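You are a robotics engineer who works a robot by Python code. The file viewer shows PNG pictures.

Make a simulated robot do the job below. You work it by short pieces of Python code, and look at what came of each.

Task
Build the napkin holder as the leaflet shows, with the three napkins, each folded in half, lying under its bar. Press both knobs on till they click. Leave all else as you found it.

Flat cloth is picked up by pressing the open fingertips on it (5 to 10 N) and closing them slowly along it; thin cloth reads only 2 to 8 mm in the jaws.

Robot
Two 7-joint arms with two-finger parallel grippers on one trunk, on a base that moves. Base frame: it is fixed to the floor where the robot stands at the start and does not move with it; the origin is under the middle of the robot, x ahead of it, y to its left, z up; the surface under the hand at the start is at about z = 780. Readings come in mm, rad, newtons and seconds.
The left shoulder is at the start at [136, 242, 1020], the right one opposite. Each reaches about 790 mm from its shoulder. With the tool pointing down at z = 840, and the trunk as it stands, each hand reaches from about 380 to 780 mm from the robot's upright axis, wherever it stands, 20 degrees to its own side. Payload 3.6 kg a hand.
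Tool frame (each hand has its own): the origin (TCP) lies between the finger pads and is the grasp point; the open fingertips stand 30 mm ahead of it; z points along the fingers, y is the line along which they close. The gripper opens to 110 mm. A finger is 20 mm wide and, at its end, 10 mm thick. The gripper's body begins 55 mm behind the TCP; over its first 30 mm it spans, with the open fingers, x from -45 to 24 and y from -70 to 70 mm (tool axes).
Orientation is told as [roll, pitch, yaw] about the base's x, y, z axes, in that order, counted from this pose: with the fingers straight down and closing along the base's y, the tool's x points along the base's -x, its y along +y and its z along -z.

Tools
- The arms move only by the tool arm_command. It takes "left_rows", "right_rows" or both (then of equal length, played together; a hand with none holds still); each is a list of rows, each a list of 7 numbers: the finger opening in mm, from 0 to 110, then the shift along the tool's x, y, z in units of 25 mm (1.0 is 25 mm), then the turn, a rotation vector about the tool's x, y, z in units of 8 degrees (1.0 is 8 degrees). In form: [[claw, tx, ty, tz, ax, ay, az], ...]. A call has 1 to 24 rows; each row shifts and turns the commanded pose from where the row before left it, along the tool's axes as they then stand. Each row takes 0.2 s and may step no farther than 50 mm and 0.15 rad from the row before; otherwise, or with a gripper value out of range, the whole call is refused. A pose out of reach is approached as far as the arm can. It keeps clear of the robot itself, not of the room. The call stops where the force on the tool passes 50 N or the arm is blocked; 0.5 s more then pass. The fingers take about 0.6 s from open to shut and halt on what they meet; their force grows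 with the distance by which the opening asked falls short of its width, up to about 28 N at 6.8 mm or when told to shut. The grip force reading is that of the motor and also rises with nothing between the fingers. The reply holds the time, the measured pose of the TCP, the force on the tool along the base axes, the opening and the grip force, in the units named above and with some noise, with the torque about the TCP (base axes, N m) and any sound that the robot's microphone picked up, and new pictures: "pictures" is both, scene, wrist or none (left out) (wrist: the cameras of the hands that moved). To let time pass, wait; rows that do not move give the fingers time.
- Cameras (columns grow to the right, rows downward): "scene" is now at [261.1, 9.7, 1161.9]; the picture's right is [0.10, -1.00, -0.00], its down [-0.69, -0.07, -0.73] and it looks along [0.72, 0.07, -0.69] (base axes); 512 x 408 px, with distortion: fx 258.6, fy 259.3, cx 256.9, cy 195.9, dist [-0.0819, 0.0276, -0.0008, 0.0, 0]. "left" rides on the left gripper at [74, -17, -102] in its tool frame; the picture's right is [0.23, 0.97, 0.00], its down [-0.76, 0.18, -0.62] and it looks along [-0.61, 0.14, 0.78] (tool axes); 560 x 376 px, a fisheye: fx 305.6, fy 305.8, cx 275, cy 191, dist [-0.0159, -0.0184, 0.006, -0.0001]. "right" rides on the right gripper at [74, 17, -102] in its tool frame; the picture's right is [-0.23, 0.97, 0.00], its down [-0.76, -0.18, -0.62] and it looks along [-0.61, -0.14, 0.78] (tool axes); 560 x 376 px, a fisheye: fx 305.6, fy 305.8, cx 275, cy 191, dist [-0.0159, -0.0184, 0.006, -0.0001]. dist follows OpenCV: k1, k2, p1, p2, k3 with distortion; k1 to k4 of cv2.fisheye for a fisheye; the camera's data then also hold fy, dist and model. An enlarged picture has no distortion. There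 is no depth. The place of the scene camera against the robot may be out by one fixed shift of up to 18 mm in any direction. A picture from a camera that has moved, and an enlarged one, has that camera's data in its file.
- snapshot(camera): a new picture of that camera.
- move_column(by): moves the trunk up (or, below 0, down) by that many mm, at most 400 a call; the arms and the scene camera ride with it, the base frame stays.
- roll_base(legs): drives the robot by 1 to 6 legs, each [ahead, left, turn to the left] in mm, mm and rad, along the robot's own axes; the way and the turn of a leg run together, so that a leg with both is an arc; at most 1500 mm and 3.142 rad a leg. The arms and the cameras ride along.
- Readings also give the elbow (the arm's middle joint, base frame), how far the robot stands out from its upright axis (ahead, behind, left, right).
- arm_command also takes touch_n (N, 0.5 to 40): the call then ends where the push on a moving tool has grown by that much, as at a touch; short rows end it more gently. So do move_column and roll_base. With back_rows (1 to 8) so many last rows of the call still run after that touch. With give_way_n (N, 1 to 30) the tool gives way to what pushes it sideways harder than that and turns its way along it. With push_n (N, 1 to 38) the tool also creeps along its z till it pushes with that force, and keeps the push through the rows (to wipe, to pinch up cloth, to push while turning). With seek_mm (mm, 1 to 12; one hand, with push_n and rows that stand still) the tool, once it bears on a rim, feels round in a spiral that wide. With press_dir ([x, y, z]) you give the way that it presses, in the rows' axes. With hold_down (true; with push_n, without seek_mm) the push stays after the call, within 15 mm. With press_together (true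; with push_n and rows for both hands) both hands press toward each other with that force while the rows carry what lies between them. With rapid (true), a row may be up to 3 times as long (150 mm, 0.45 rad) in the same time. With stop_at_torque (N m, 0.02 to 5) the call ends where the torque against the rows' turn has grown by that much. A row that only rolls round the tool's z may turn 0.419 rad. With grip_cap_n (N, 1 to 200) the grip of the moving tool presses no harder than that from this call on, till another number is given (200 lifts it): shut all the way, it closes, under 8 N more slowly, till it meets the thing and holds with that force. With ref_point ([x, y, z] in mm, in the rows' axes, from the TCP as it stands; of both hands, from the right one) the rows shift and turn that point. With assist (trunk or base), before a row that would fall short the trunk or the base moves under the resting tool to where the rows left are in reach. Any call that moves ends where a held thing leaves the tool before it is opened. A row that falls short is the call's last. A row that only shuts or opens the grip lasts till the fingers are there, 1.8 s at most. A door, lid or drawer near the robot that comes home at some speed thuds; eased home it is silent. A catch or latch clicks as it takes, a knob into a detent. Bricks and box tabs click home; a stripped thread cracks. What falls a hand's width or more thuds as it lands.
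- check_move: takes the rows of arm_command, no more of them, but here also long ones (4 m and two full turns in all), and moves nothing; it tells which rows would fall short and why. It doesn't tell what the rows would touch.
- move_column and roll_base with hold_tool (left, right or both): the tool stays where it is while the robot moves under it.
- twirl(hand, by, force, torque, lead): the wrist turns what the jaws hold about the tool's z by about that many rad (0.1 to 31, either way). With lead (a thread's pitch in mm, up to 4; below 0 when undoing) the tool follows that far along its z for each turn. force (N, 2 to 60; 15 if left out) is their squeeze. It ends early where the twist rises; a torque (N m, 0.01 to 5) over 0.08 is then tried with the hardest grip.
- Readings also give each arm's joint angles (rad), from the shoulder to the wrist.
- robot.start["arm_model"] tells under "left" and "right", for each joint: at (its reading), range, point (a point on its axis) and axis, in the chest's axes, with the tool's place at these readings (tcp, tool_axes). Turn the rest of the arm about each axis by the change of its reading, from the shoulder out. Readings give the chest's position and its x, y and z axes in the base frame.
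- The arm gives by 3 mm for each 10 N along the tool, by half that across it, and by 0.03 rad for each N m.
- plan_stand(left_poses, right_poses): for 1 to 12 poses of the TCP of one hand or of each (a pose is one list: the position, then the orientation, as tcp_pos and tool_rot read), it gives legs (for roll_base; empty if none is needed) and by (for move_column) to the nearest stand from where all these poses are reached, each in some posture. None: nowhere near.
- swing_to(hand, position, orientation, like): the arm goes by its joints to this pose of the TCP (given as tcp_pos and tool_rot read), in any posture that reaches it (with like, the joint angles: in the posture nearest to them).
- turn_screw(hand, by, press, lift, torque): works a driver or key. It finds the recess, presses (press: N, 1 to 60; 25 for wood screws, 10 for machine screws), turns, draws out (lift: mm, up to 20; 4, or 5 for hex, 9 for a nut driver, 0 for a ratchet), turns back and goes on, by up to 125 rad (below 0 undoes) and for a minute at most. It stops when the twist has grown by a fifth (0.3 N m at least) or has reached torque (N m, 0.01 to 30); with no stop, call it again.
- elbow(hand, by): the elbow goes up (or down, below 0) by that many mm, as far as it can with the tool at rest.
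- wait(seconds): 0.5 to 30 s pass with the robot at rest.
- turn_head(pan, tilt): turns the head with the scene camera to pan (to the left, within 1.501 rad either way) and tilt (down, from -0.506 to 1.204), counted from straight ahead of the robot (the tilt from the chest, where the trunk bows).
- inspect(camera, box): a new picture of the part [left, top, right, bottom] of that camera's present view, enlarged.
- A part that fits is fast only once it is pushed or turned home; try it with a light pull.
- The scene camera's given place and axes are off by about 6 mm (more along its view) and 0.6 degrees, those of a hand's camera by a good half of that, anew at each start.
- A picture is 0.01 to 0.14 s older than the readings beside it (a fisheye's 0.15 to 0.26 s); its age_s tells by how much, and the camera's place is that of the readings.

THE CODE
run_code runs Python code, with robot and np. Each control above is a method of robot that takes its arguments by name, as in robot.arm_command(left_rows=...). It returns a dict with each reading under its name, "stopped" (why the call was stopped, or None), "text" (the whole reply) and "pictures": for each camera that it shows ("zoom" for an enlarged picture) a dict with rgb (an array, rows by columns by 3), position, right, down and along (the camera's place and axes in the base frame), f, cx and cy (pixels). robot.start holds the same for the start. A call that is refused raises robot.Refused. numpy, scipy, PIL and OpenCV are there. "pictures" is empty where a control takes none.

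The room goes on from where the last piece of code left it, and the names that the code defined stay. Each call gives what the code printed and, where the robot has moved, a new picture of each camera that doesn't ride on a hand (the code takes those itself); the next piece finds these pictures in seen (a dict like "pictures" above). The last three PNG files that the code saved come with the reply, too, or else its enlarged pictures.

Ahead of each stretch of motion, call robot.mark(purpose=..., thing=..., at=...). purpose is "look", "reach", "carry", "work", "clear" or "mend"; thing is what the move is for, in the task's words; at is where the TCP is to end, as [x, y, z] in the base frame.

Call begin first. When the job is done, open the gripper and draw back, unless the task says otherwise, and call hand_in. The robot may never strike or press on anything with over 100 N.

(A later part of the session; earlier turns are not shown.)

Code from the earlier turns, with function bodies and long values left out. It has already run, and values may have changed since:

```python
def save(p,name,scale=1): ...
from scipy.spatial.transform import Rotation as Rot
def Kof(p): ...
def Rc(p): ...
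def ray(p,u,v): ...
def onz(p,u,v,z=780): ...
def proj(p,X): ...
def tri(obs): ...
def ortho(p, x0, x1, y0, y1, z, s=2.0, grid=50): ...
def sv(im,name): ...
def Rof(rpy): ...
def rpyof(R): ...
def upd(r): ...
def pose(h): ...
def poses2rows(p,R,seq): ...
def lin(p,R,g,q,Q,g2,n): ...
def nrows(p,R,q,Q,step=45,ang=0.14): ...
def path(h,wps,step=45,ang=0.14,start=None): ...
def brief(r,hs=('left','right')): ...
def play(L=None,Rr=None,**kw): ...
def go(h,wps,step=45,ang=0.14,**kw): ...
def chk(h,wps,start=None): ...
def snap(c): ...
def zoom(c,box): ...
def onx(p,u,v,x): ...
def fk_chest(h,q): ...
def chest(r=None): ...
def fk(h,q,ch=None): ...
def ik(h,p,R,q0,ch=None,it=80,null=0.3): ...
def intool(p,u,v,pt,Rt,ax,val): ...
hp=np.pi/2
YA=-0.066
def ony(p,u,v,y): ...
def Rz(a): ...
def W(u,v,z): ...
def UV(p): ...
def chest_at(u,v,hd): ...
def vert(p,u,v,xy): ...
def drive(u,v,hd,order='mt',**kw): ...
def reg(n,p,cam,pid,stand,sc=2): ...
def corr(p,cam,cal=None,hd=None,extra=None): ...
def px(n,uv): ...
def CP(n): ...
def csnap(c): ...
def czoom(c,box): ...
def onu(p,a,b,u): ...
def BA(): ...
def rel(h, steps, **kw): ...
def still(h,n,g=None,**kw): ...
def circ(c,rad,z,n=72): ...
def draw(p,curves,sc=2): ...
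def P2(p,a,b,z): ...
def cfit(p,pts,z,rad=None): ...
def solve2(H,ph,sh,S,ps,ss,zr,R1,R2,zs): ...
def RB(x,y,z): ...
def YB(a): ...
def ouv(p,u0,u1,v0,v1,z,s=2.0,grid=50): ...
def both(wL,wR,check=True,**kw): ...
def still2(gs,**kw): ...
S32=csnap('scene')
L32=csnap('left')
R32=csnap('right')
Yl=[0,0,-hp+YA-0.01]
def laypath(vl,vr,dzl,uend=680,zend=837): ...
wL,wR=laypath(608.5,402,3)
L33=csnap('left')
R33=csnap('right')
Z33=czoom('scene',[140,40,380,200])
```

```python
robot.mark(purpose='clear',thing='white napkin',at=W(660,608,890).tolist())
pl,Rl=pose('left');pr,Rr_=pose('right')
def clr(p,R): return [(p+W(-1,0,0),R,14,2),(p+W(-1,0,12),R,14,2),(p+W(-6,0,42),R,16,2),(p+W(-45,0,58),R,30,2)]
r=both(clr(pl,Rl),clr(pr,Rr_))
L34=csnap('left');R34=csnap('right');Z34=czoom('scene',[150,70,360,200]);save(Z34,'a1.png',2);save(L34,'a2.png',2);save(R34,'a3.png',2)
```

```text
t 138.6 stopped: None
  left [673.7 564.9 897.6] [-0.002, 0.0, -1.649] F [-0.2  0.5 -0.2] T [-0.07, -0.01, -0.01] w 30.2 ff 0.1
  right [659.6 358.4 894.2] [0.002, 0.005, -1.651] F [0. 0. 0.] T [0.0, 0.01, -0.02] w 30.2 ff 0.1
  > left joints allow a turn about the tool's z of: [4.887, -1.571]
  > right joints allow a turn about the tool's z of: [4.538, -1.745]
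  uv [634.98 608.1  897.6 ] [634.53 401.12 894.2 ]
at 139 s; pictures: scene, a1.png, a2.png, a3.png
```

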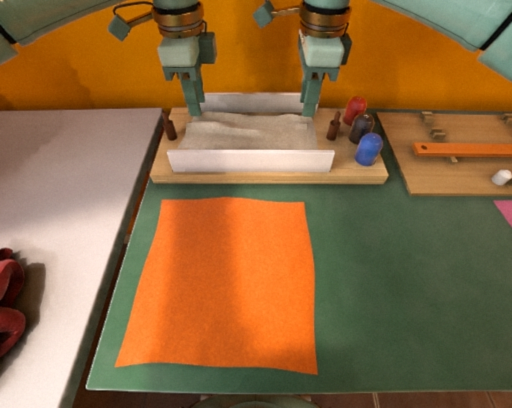

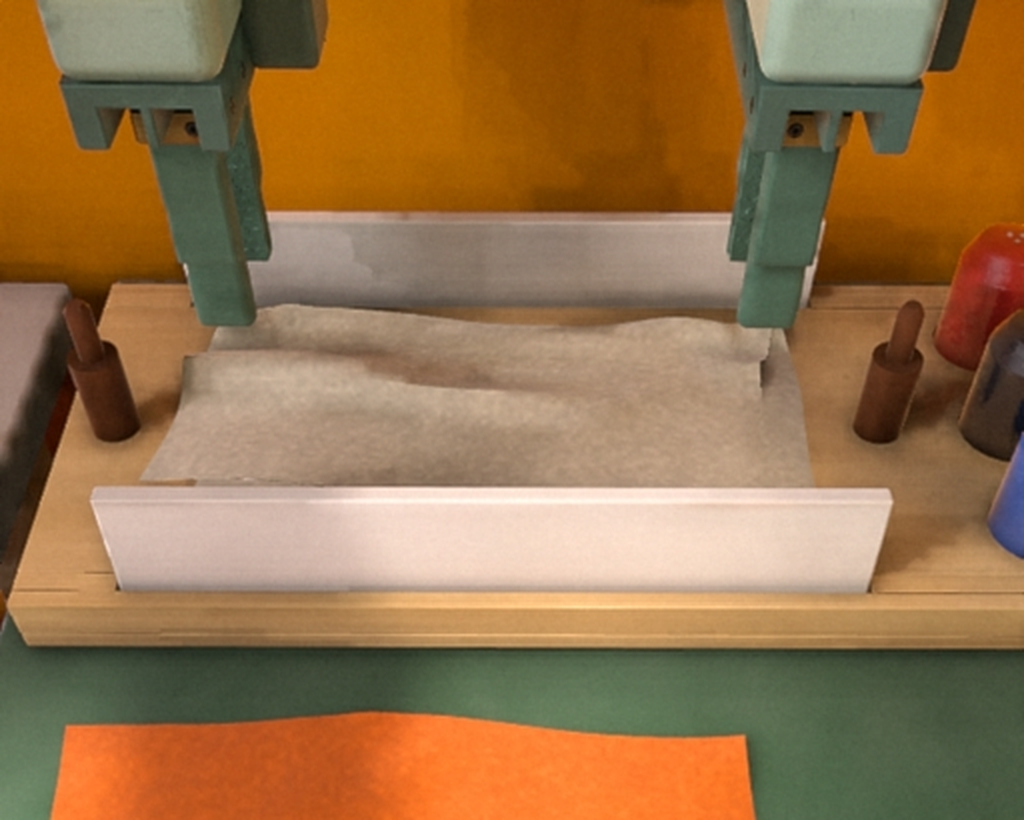

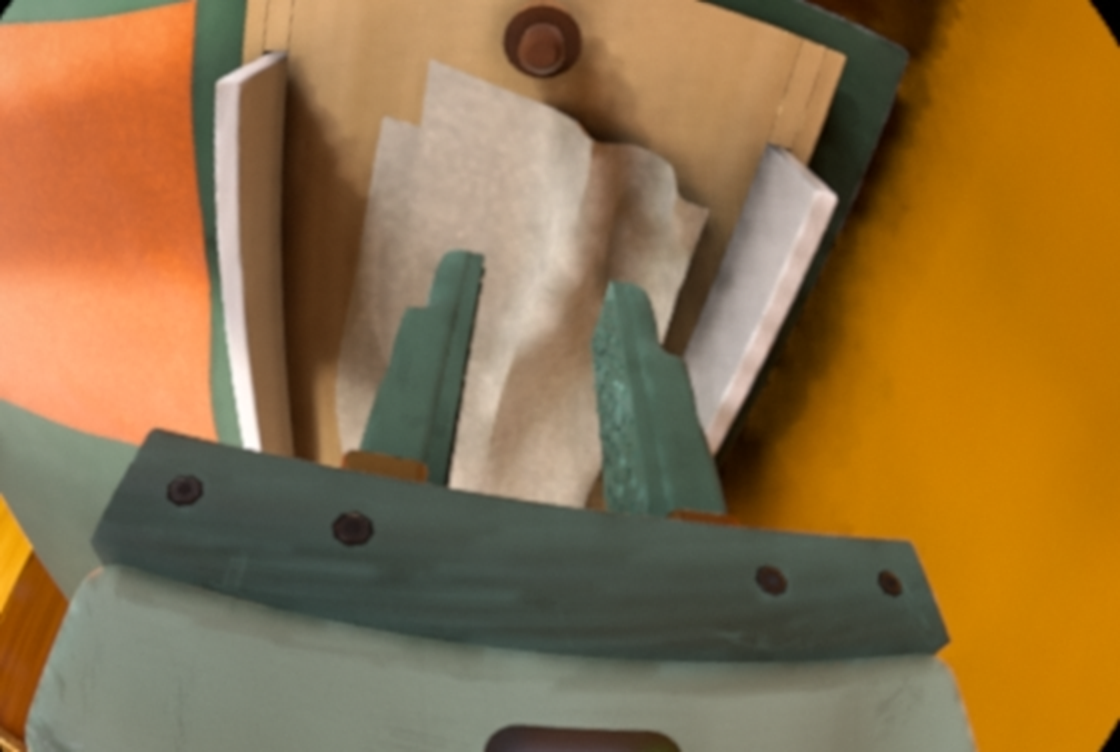

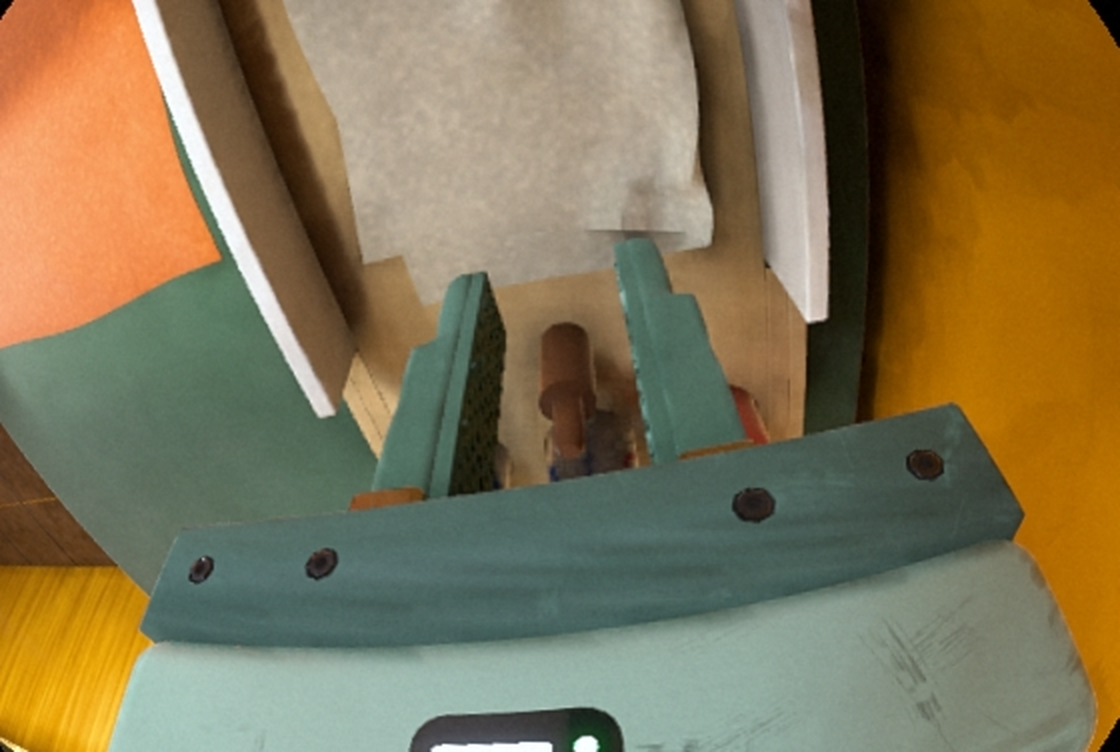

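```python
ZL=804
print('L top corner',UV(P2(L34,432,60,ZL)),'edge',UV(P2(L34,500,85,ZL)),'bottom corner',UV(P2(L34,384,117,ZL)),'fold',UV(P2(L34,709,210,ZL+4)),'post',UV(P2(L34,540,47,865)))
print('R top corner',UV(P2(R34,364,264,802)),'bottom corner',UV(P2(R34,425,305,802)),'notch',UV(P2(R34,402,256,802)),'edge',UV(P2(R34,338,130,802)),'fold',UV(P2(R34,712,243,805)))
sv(np.vstack([ouv(L34,520,740,520,700,804,4,20),ouv(R34,520,740,330,510,802,4,20)])[:, :],'a1.png')
im=np.hstack([ouv(L34,520,740,520,700,804,4,20),ouv(R34,520,740,330,510,802,4,20)]);sv(im,'a1.png')
```

```text
L top corner [588.9 652.1 804. ] edge [611.66 647.24 804.  ] bottom corner [575.8  630.69 804.  ] fold [688.7  621.69 808.  ] post [620.86 669.4  865.  ]
R top corner [561.53 397.27 802.  ] bottom corner [577.79 374.48 802.  ] notch [576.66 396.23 802.  ] edge [571.58 447.89 802.  ] fold [685.46 376.14 805.  ]
at 139 s; pictures: a1.png
```

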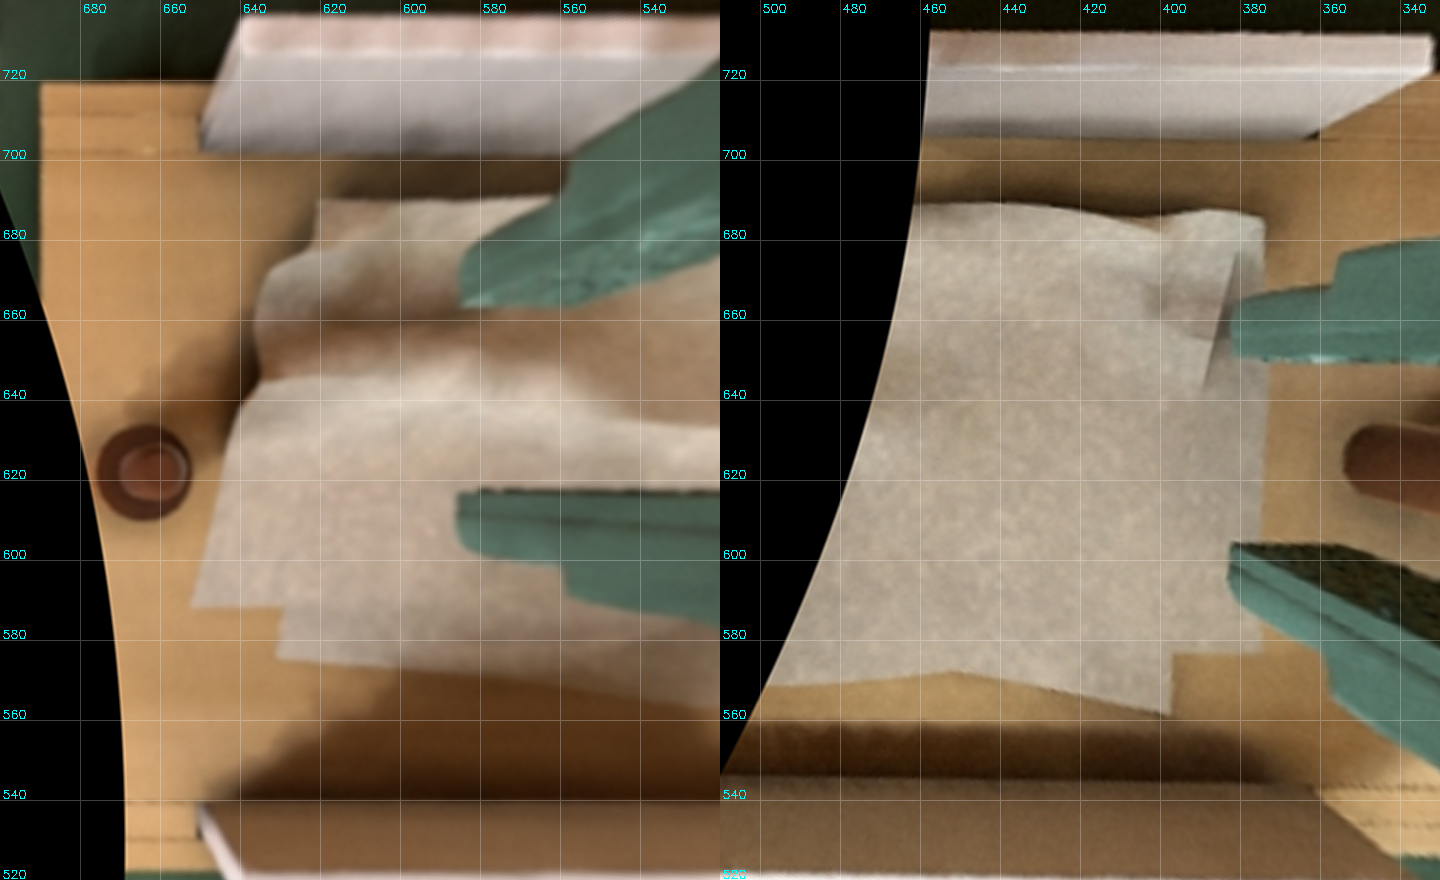

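```python
robot.mark(purpose='work',thing='white napkin: square the top layer',at=W(578,644,835).tolist())
r=both([(W(595,644,880),Yl,0,2),(W(595,644,839),Yl,0,3)],[(W(570,407,882),Yl,0,2),(W(568,407,836),Yl,0,3)])
if r and not r['stopped']:
    r=still2([0]*3,push_n=3.5)
    pl,Rl=pose('left');pr,Rr_=pose('right')
    r=both([(pl+W(-16,0,0),Rl,0,4)],[(pr,Rr_,0,4)],check=False,push_n=3.5)
    L35=csnap('left');R35=csnap('right');save(L35,'a2.png',2);save(R35,'a3.png',2)
```

```text
t 140.0 stopped: None
  left [635.3 603.2 839.7] [0.004, 0.0, -1.641] F [-0.7  0.3 -0.2] T [-0.05, -0.08, -0.02] w 0.0 ff 20.6
  right [593.4 368.8 836.8] [-0.002, -0.003, -1.643] F [0.  0.1 0. ] T [0.0, 0.01, -0.01] w 0.0 ff 20.5
  > left joints allow a turn about the tool's z of: [5.061, -1.396]
  > right joints allow a turn about the tool's z of: [4.363, -2.094]
  uv [594.13 643.79 839.7 ] [567.78 407.13 836.8 ]
t 140.9 stopped: None
  left [636.  603.2 838.6] [0.005, -0.002, -1.641] F [0.4 0.5 3.2] T [-0.06, -0.06, 0.0] w 0.0 ff 21.1
  right [593.6 369.1 834.3] [0.0, -0.003, -1.643] F [-0.7  0.4  2.8] T [-0.01, 0.0, -0.02] w 0.0 ff 20.2
  > left_mean force: [-0.01, 0.52, 2.25]
  > right_mean force: [0.02, 0.23, 0.57]
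  > left joints allow a turn about the tool's z of: [5.061, -1.396]
  > right joints allow a turn about the tool's z of: [4.363, -2.094]
  uv [594.83 643.83 838.6 ] [567.96 407.45 834.3 ]
t 142.0 stopped: None
  left [620.6 604.4 838.6] [0.009, -0.002, -1.643] F [ 0.5 -0.1  2.8] T [-0.02, -0.07, -0.01] w 0.0 ff 20.4
  right [593.2 369.2 834.2] [0.002, -0.004, -1.642] F [ 0.4 -0.2  3.6] T [-0.02, -0.07, -0.02] w 0.0 ff 20.7
  > left joints allow a turn about the tool's z of: [5.061, -1.396]
  > right joints allow a turn about the tool's z of: [4.363, -2.094]
  uv [579.39 644.01 838.6 ] [567.56 407.52 834.2 ]
at 142 s; pictures: scene, a2.png, a3.png
```

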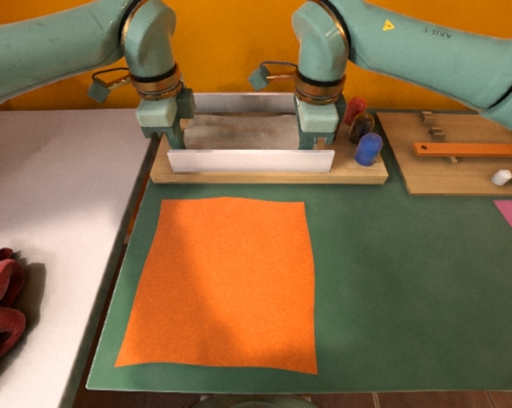

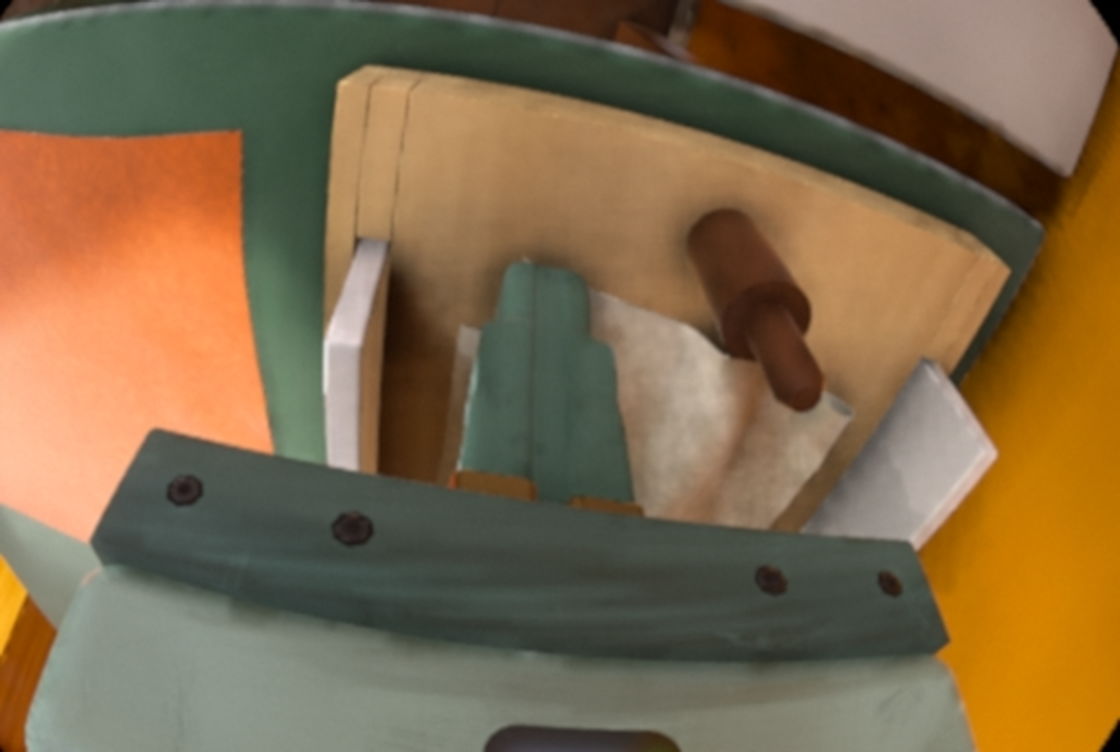

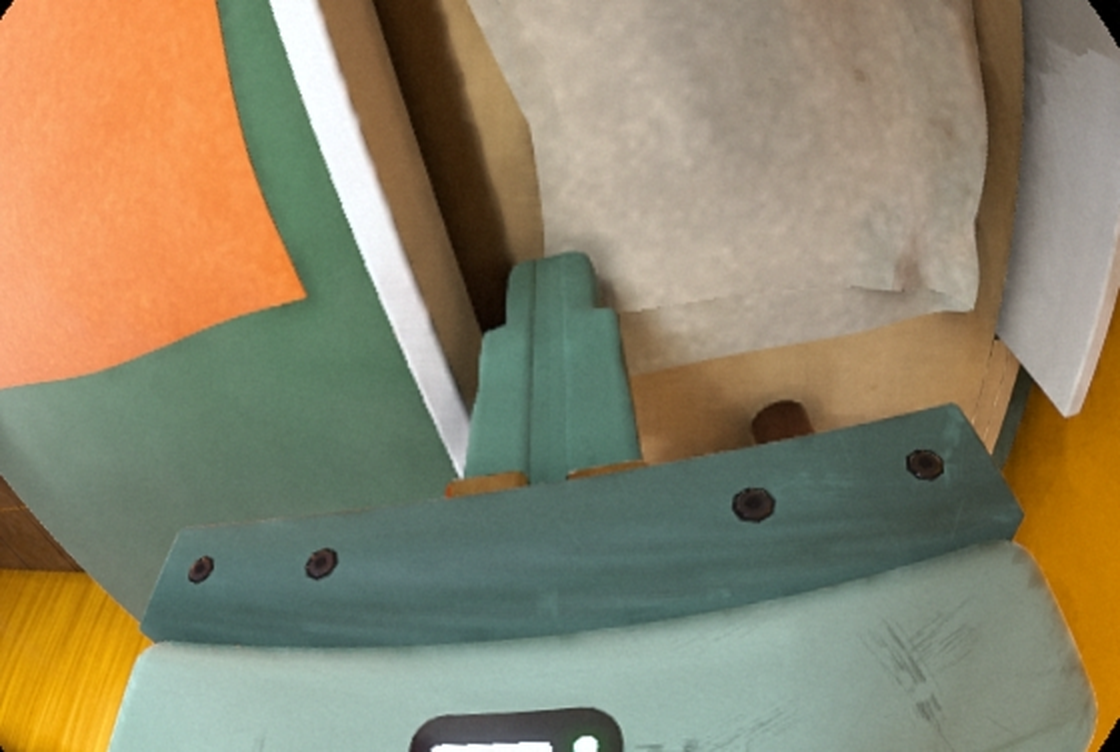

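```python
print('bottom corner',UV(P2(L35,461,325,806)),'top',UV(P2(L35,526,258,807)),'fold',UV(P2(L35,854,412,810)))
pl,Rl=pose('left');pr,Rr_=pose('right')
r=both([(pl+W(0,0,14),Rl,0,2),(pl+W(10,-20,56),Rl,0,4)],[(pr,Rr_,0,2),(pr+W(0,-22,0),Rr_,0,4)],check=False)
pr,Rr_=pose('right')
r=go('right',[(pr+W(0,0,14),Rr_,0,2),(pr+W(12,12,58),Rr_,0,2)])
L36=csnap('left');R36=csnap('right');Z36=czoom('scene',[150,70,360,200]);save(Z36,'a1.png',2);save(L36,'a2.png',2);save(R36,'a3.png',2)
```

```text
bottom corner [559.74 631.3  806.  ] top [572.59 654.6  807.  ] fold [682.22 628.91 810.  ]
t 143.7 stopped: None
  left [628.8 583.3 892.7] [0.003, 0.0, -1.642] F [-0.3  0.5 -0.4] T [-0.08, -0.03, -0.01] w 0.0 ff 20.9
  right [591.9 347.3 834.4] [0.002, -0.002, -1.641] F [0.  0.1 4. ] T [-0.03, -0.04, -0.01] w 0.0 ff 20.2
  > left joints allow a turn about the tool's z of: [5.061, -1.396]
  > right joints allow a turn about the tool's z of: [4.363, -1.92]
  uv [588.96 623.5  892.7 ] [567.71 385.58 834.4 ]
t 144.9 stopped: None
  right [604.4 357.8 890.6] [-0.002, -0.004, -1.643] F [-0.3  0.   0. ] T [0.02, -0.03, -0.02] w 0.0 ff 20.5
  > right joints allow a turn about the tool's z of: [4.538, -1.92]
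at 145 s; pictures: scene, a1.png, a2.png, a3.png
```

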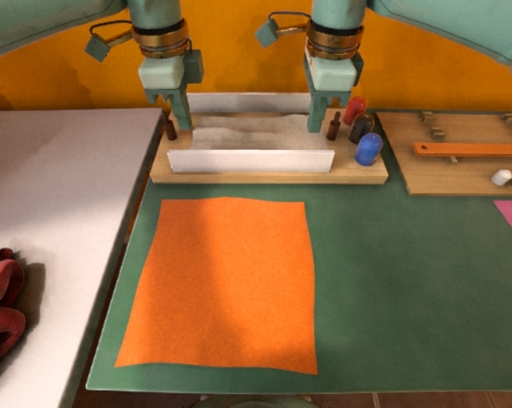

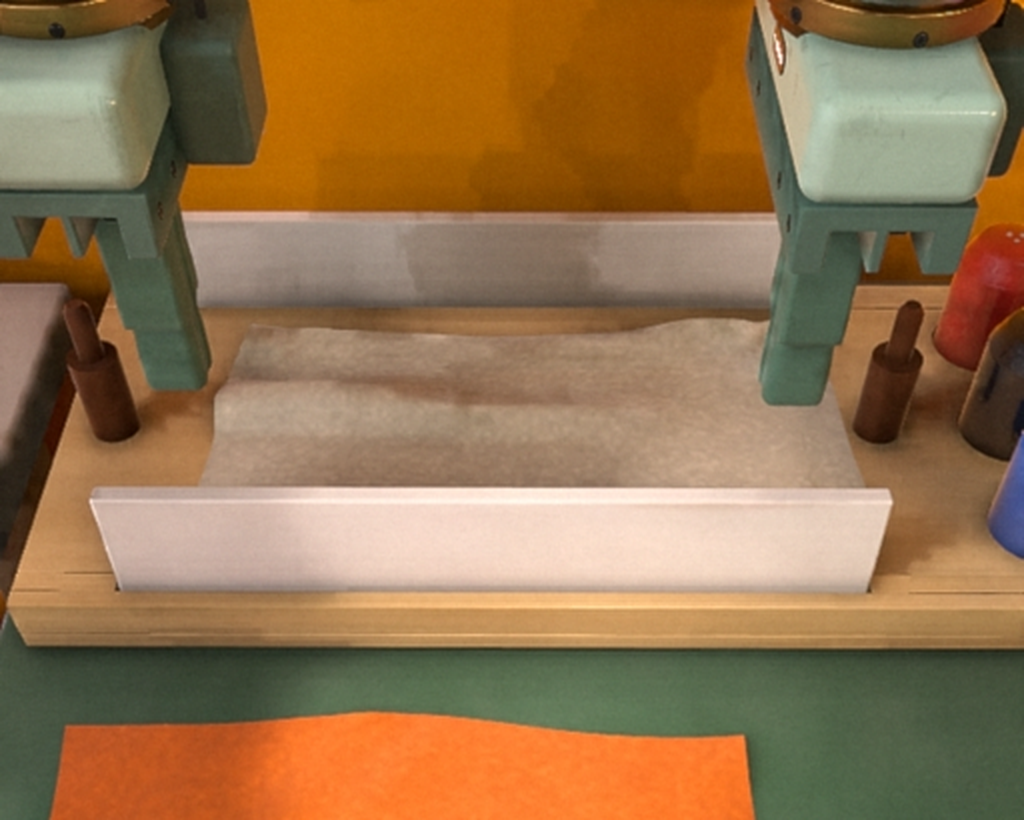

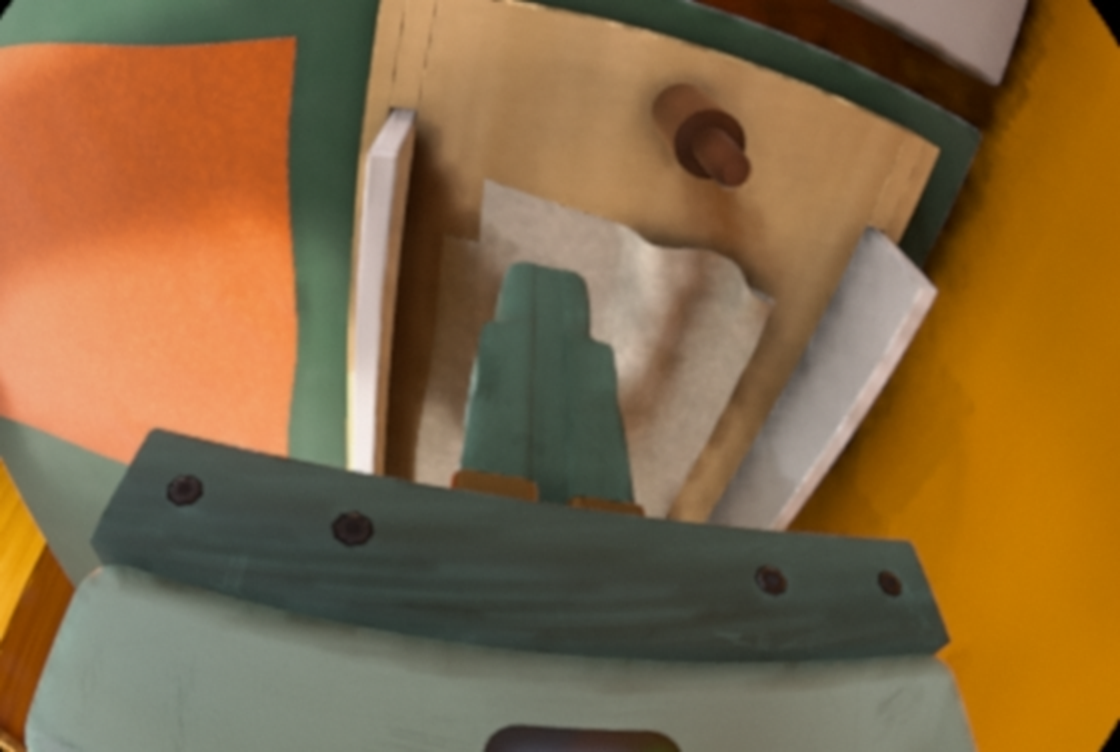

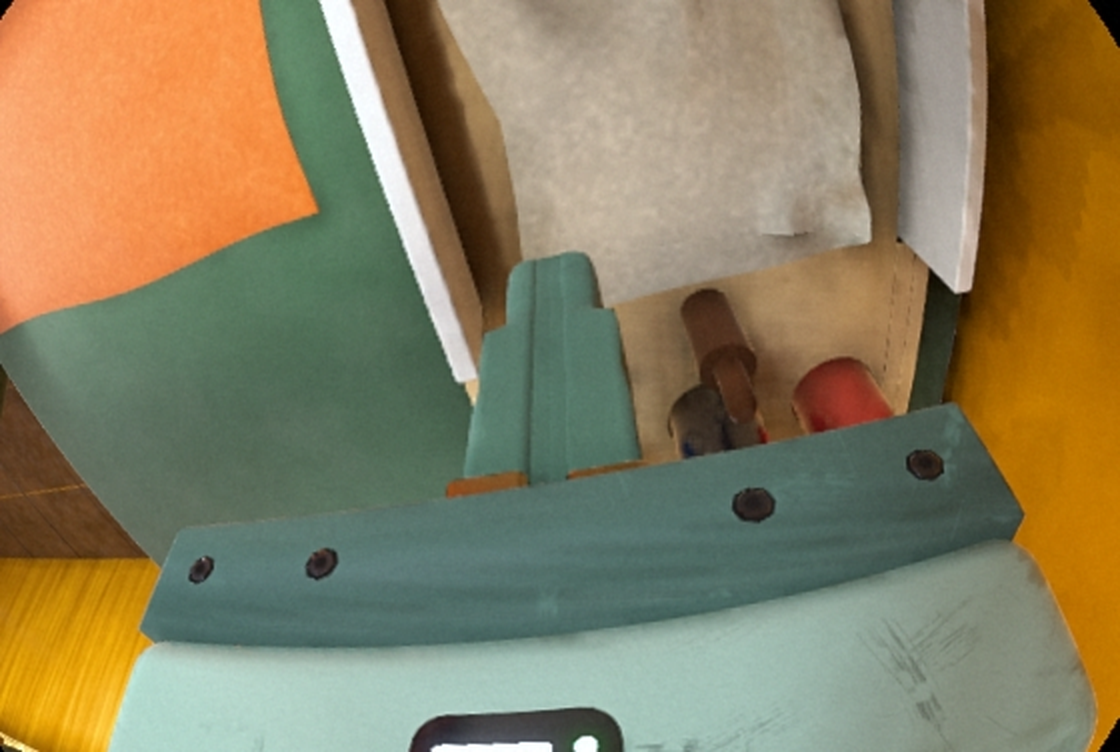

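```python
print('finger',[intool(L36,a/2,b/2,*pose('left'),0,11) for a,b in [(483,325),(612,345),(503,268),(583,277)]])
print('L top corner',UV(P2(L36,485,180,806)),'edge',UV(P2(L36,479,240,806)),'bottom corner',UV(P2(L36,445,236,806)),UV(P2(L36,425,400,806)),'wall',UV(P2(L36,414,110,806)),UV(P2(L36,385,470,806)))
print('R edge',UV(P2(R36,521,255,803)),UV(P2(R36,503,130,803)),'bottom edge',UV(P2(R36,608,306,803)),UV(P2(R36,705,285,803)),'post',UV(P2(R36,704,303,803)),'wall',UV(P2(R36,482,305,803)))
im=np.hstack([ouv(L36,520,740,520,700,806,4,20),ouv(R36,520,740,330,510,803,4,20)]);sv(im,'a1.png')
save(czoom('left',[190,80,290,220]),'a2.png',2)
```

```text
finger [array([ 11.  , -14.56,  -2.08]), array([11.  , 11.75, -0.62]), array([ 11.  , -12.13,  22.76]), array([11.  ,  6.99, 26.1 ])]
L top corner [567.43 631.66 806.  ] edge [569.11 609.84 806.  ] bottom corner [557.46 609.14 806.  ] [558.08 535.2  806.  ] wall [541.26 651.31 806.  ] [542.96 488.72 806.  ]
R edge [563.9 382.1 803. ] [569.75 427.03 803.  ] bottom edge [589.44 354.7  803.  ] [625.9  355.83 803.  ] post [624.77 348.23 803.  ] wall [544.82 365.87 803.  ]
at 145 s; pictures: a1.png, a2.png
```

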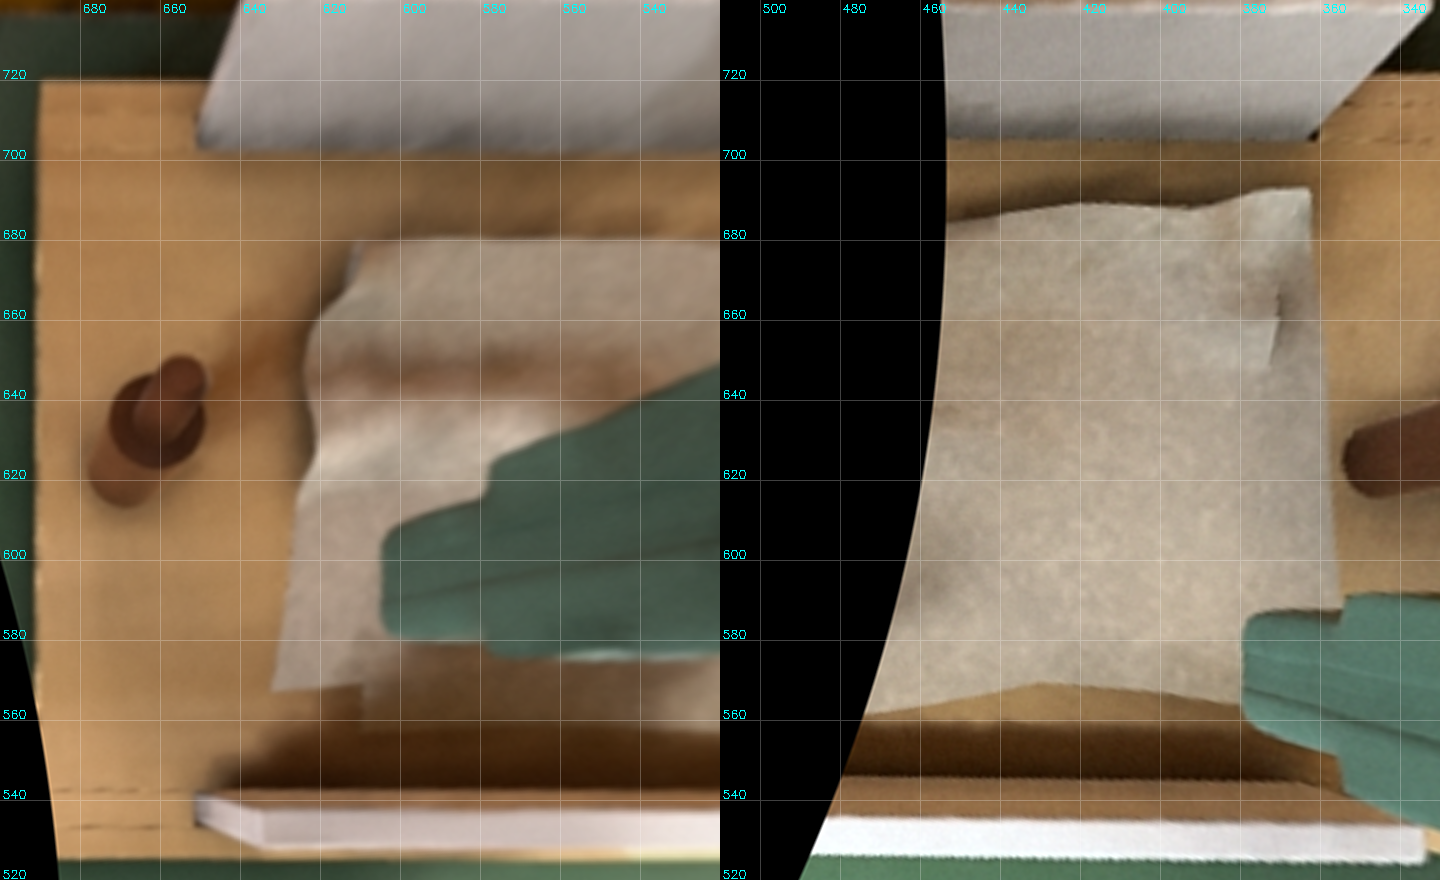

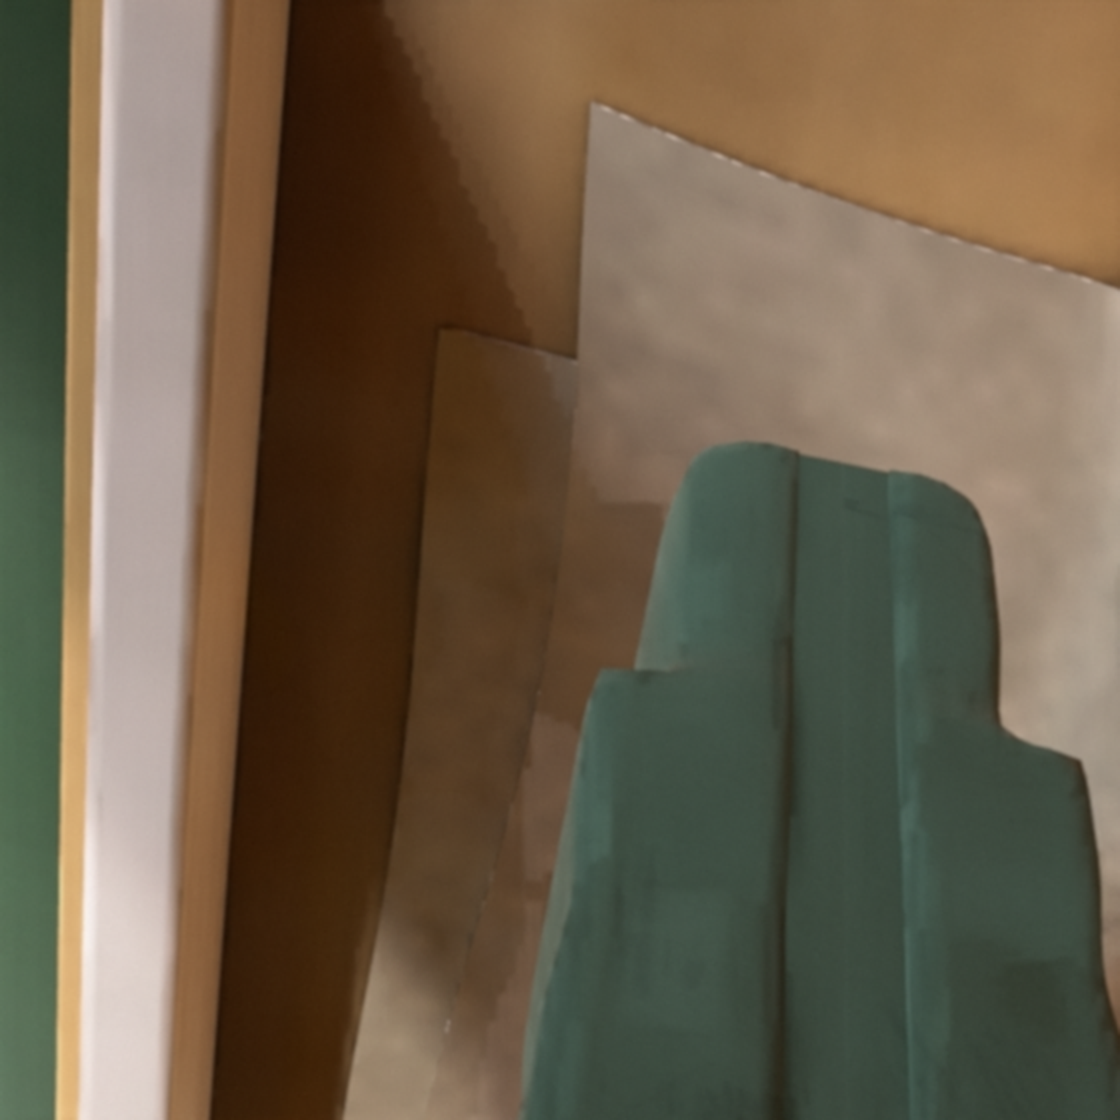

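```python
robot.mark(purpose='mend',thing='white napkin: bring its layers in line',at=W(558.5,620,838).tolist())
r=both([(W(560,598,885),Yl,0,2),(W(558.8,598,842),Yl,0,3)],[(W(567,386,882),Yl,0,2),(W(566.5,386,838),Yl,0,3)])
if r and not r['stopped']:
    r=still2([0]*3,push_n=4)
    pl,Rl=pose('left');pr,Rr_=pose('right')
    r=both([(pl+W(0.3,22,0),Rl,0,5)],[(pr,Rr_,0,5)],check=False,push_n=4)
    pl,Rl=pose('left');pr,Rr_=pose('right')
    robot.mark(purpose='clear',thing='white napkin',at=W(600,610,895).tolist())
    r=both([(pl+W(1,0,14),Rl,0,2),(pl+W(4,0,40),Rl,0,1),(pl+W(40,0,60),Rl,40,2)],[(pr+W(1,0,14),Rr_,0,2),(pr+W(4,0,40),Rr_,0,1),(pr+W(30,12,62),Rr_,40,2)],check=False)
    L37=csnap('left');R37=csnap('right');Z37=czoom('scene',[150,70,360,200]);save(Z37,'a1.png',2);save(L37,'a2.png',2);save(R37,'a3.png',2)
```

```text
t 146.2 stopped: None
  left [597.7 560.1 849.5] [0.003, -0.003, -1.649] F [ 1.1 -0.7 15.2] T [0.0, 0.19, -0.02] w 0.0 ff 21.6
  right [590.8 347.2 838.6] [0.0, -0.004, -1.643] F [0.1 0.1 0.3] T [0.0, 0.01, -0.01] w 0.0 ff 20.7
  > left joints allow a turn about the tool's z of: [5.236, -1.222]
  > right joints allow a turn about the tool's z of: [4.363, -1.92]
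  uv [559.46 598.3  849.5 ] [566.62 385.41 838.6 ]
t 147.2 stopped: None
  left [596.8 560.2 849.8] [0.001, -0.002, -1.649] F [ 0.  -1.4  4.4] T [-0.03, 0.03, 0.01] w 0.0 ff 20.7
  right [590.9 348.  834.2] [-0.002, -0.004, -1.649] F [-0.1  0.2  1. ] T [0.02, 0.0, -0.01] w 0.0 ff 20.2
  > left_mean force: [0.36, -0.49, 7.41]
  > right_mean force: [-0.09, 0.06, 0.33]
  > left joints allow a turn about the tool's z of: [5.236, -1.222]
  > right joints allow a turn about the tool's z of: [4.363, -2.094]
  uv [558.55 598.34 849.8 ] [566.66 386.21 834.2 ]
t 148.7 stopped: None
  left [598.5 581.2 849.6] [0.001, -0.002, -1.649] F [-0.1 -2.5  4.3] T [-0.06, 0.02, 0.04] w 0.0 ff 20.8
  right [591.  347.9 834. ] [0.0, -0.002, -1.649] F [-0.7  0.5  4.1] T [0.02, 0.0, -0.01] w 0.0 ff 20.5
  > left joints allow a turn about the tool's z of: [5.061, -1.222]
  > right joints allow a turn about the tool's z of: [4.363, -2.094]
  uv [558.87 619.41 849.6 ] [566.77 386.12 834.  ]
t 150.3 stopped: None
  left [639.1 579.8 908.2] [-0.002, 0.0, -1.649] F [-0.4  0.5 -0.3] T [-0.07, -0.04, -0.02] w 39.7 ff 0.2
  right [621.8 357.8 895. ] [-0.002, -0.002, -1.651] F [0.  0.1 0. ] T [0.0, 0.0, -0.02] w 40.2 ff 0.1
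  > left joints allow a turn about the tool's z of: [4.887, -1.396]
  > right joints allow a turn about the tool's z of: [4.538, -1.745]
  uv [599.47 620.69 908.2 ] [596.85 398.03 895.  ]
at 150 s; pictures: scene, a1.png, a2.png, a3.png
```

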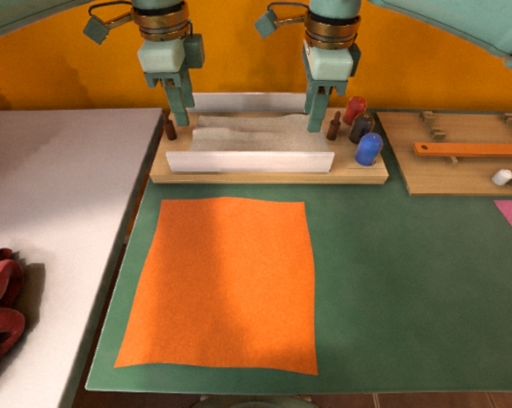

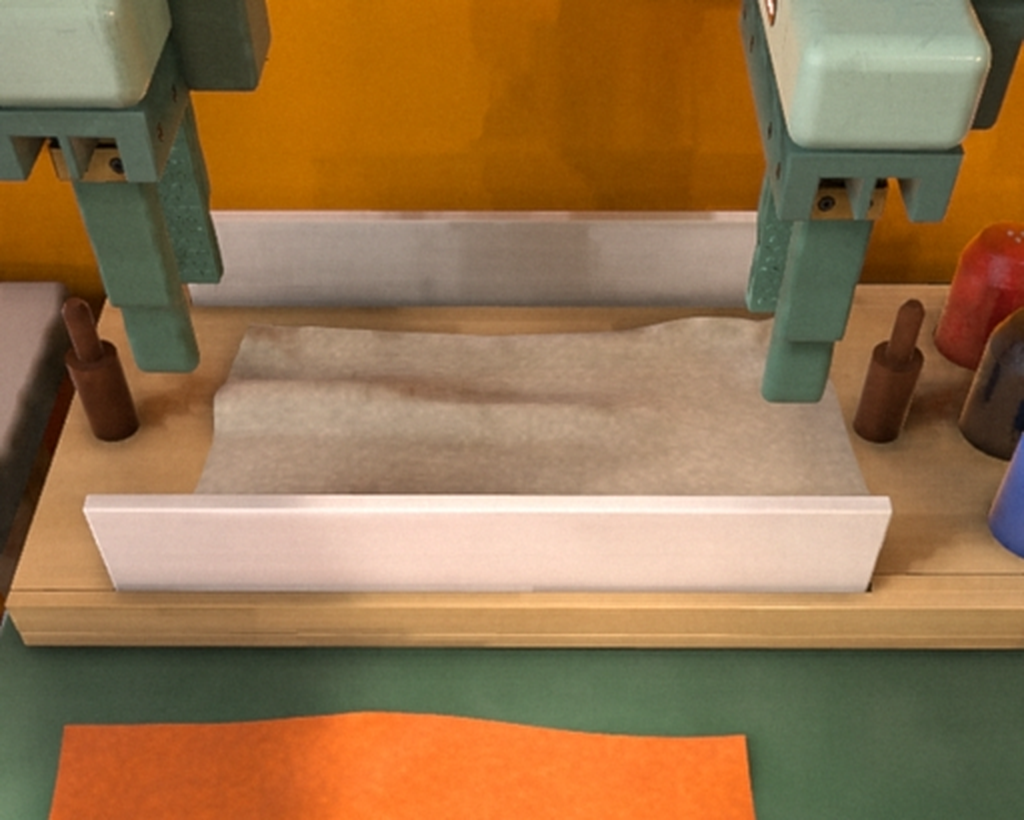

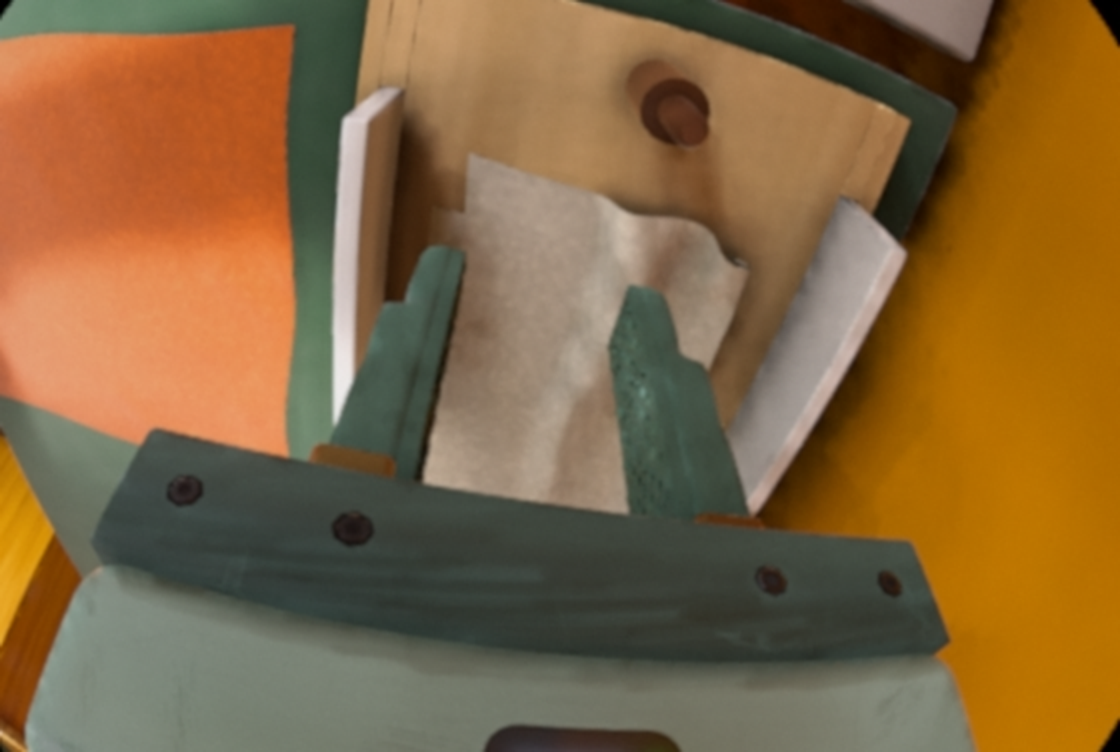

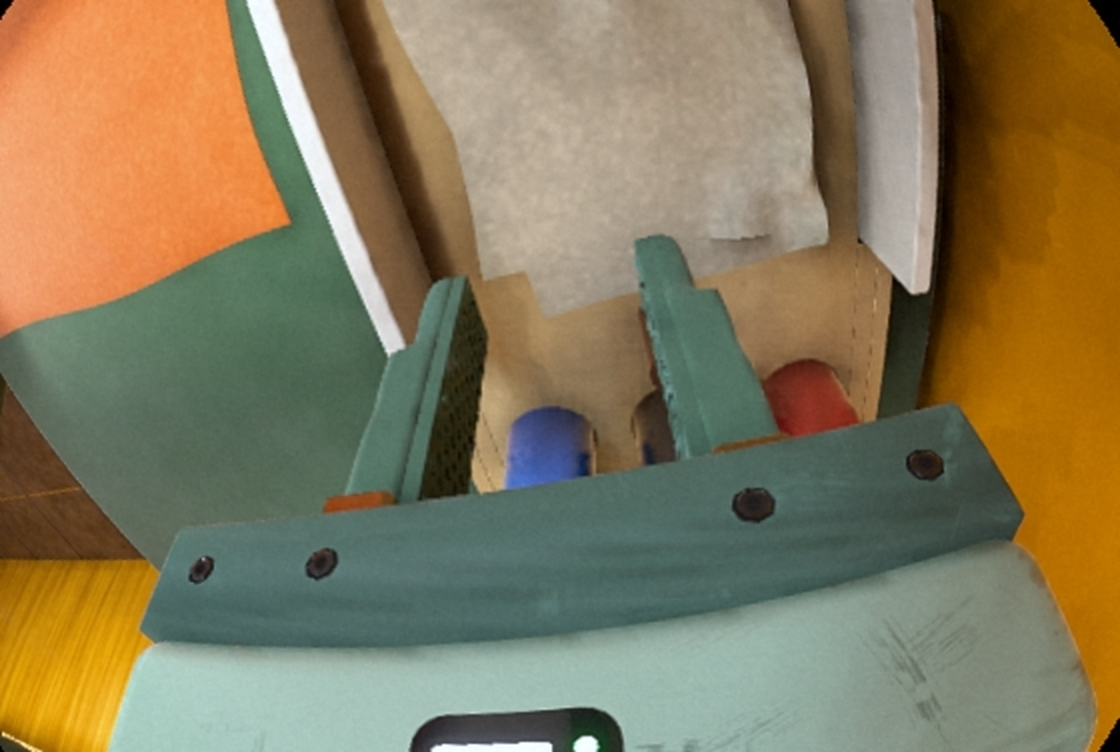

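```python
print('bottom corner',UV(P2(L37,433,207,806)),'notch',UV(P2(L37,465,212,806)),'top',UV(P2(L37,471,153,806)),'wall top inner',UV(P2(L37,365,120,847.5)))
print('R top corner',UV(P2(R37,484,280,803)),'notch',UV(P2(R37,525,271,803)),'bottom corner',UV(P2(R37,549,317,803)))
Rlean=Rot.from_rotvec(W(0,0.26,0)).as_matrix()@Rof(Yl)
robot.mark(purpose='mend',thing='white napkin: bring its layers in line',at=W(563.5,620,839).tolist())
r=both([(W(570,598,885),Rlean,0,3),(W(564,598,862),Rlean,0,2)],[(W(572,386,880),Yl,0,3),(W(567,386,858),Yl,0,2)])
if r and not r['stopped']:
    r=both([(W(563.5,598,843),Rlean,0,3)],[(W(567,386,838),Yl,0,3)],touch_n=4)
    save(czoom('left',[170,60,330,220]),'a2.png',2)
```

```text
bottom corner [559.83 609.61 806.  ] notch [571.61 609.68 806.  ] top [570.26 632.28 806.  ] wall top inner [542.25 650.94 847.5 ]
R top corner [564.57 374.97 803.  ] notch [580.   374.82 803.  ] bottom corner [583.64 353.69 803.  ]
t 151.8 stopped: None
  left [602.1 559.2 862.3] [-0.26, -0.002, -1.65] F [ 0.   0.5 -0.4] T [-0.07, 0.02, 0.01] w 0.0 ff 22.5
  right [591.1 348.3 857.5] [-0.002, -0.003, -1.644] F [-0.1  0.   0.1] T [0.01, 0.0, -0.01] w 0.0 ff 20.1
  > left joints allow a turn about the tool's z of: [4.887, -1.571]
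  > right joints allow a turn about the tool's z of: [4.363, -1.92]
  uv [563.91 597.69 862.3 ] [566.84 386.53 857.5 ]
t 153.0 stopped: None
  left [601.4 559.  842.1] [-0.26, -0.002, -1.648] F [-0.1  0.4 -0.2] T [-0.04, 0.0, -0.01] w 0.0 ff 21.9
  right [591.3 347.5 837.4] [0.005, 0.005, -1.644] F [ 0.  -0.1  0.2] T [0.02, 0.0, -0.01] w 0.0 ff 20.0
  > left joints allow a turn about the tool's z of: [4.887, -1.571]
  > right joints allow a turn about the tool's z of: [4.363, -1.92]
  uv [563.22 597.45 842.1 ] [567.09 385.74 837.4 ]
at 153 s; pictures: scene, a2.png
```

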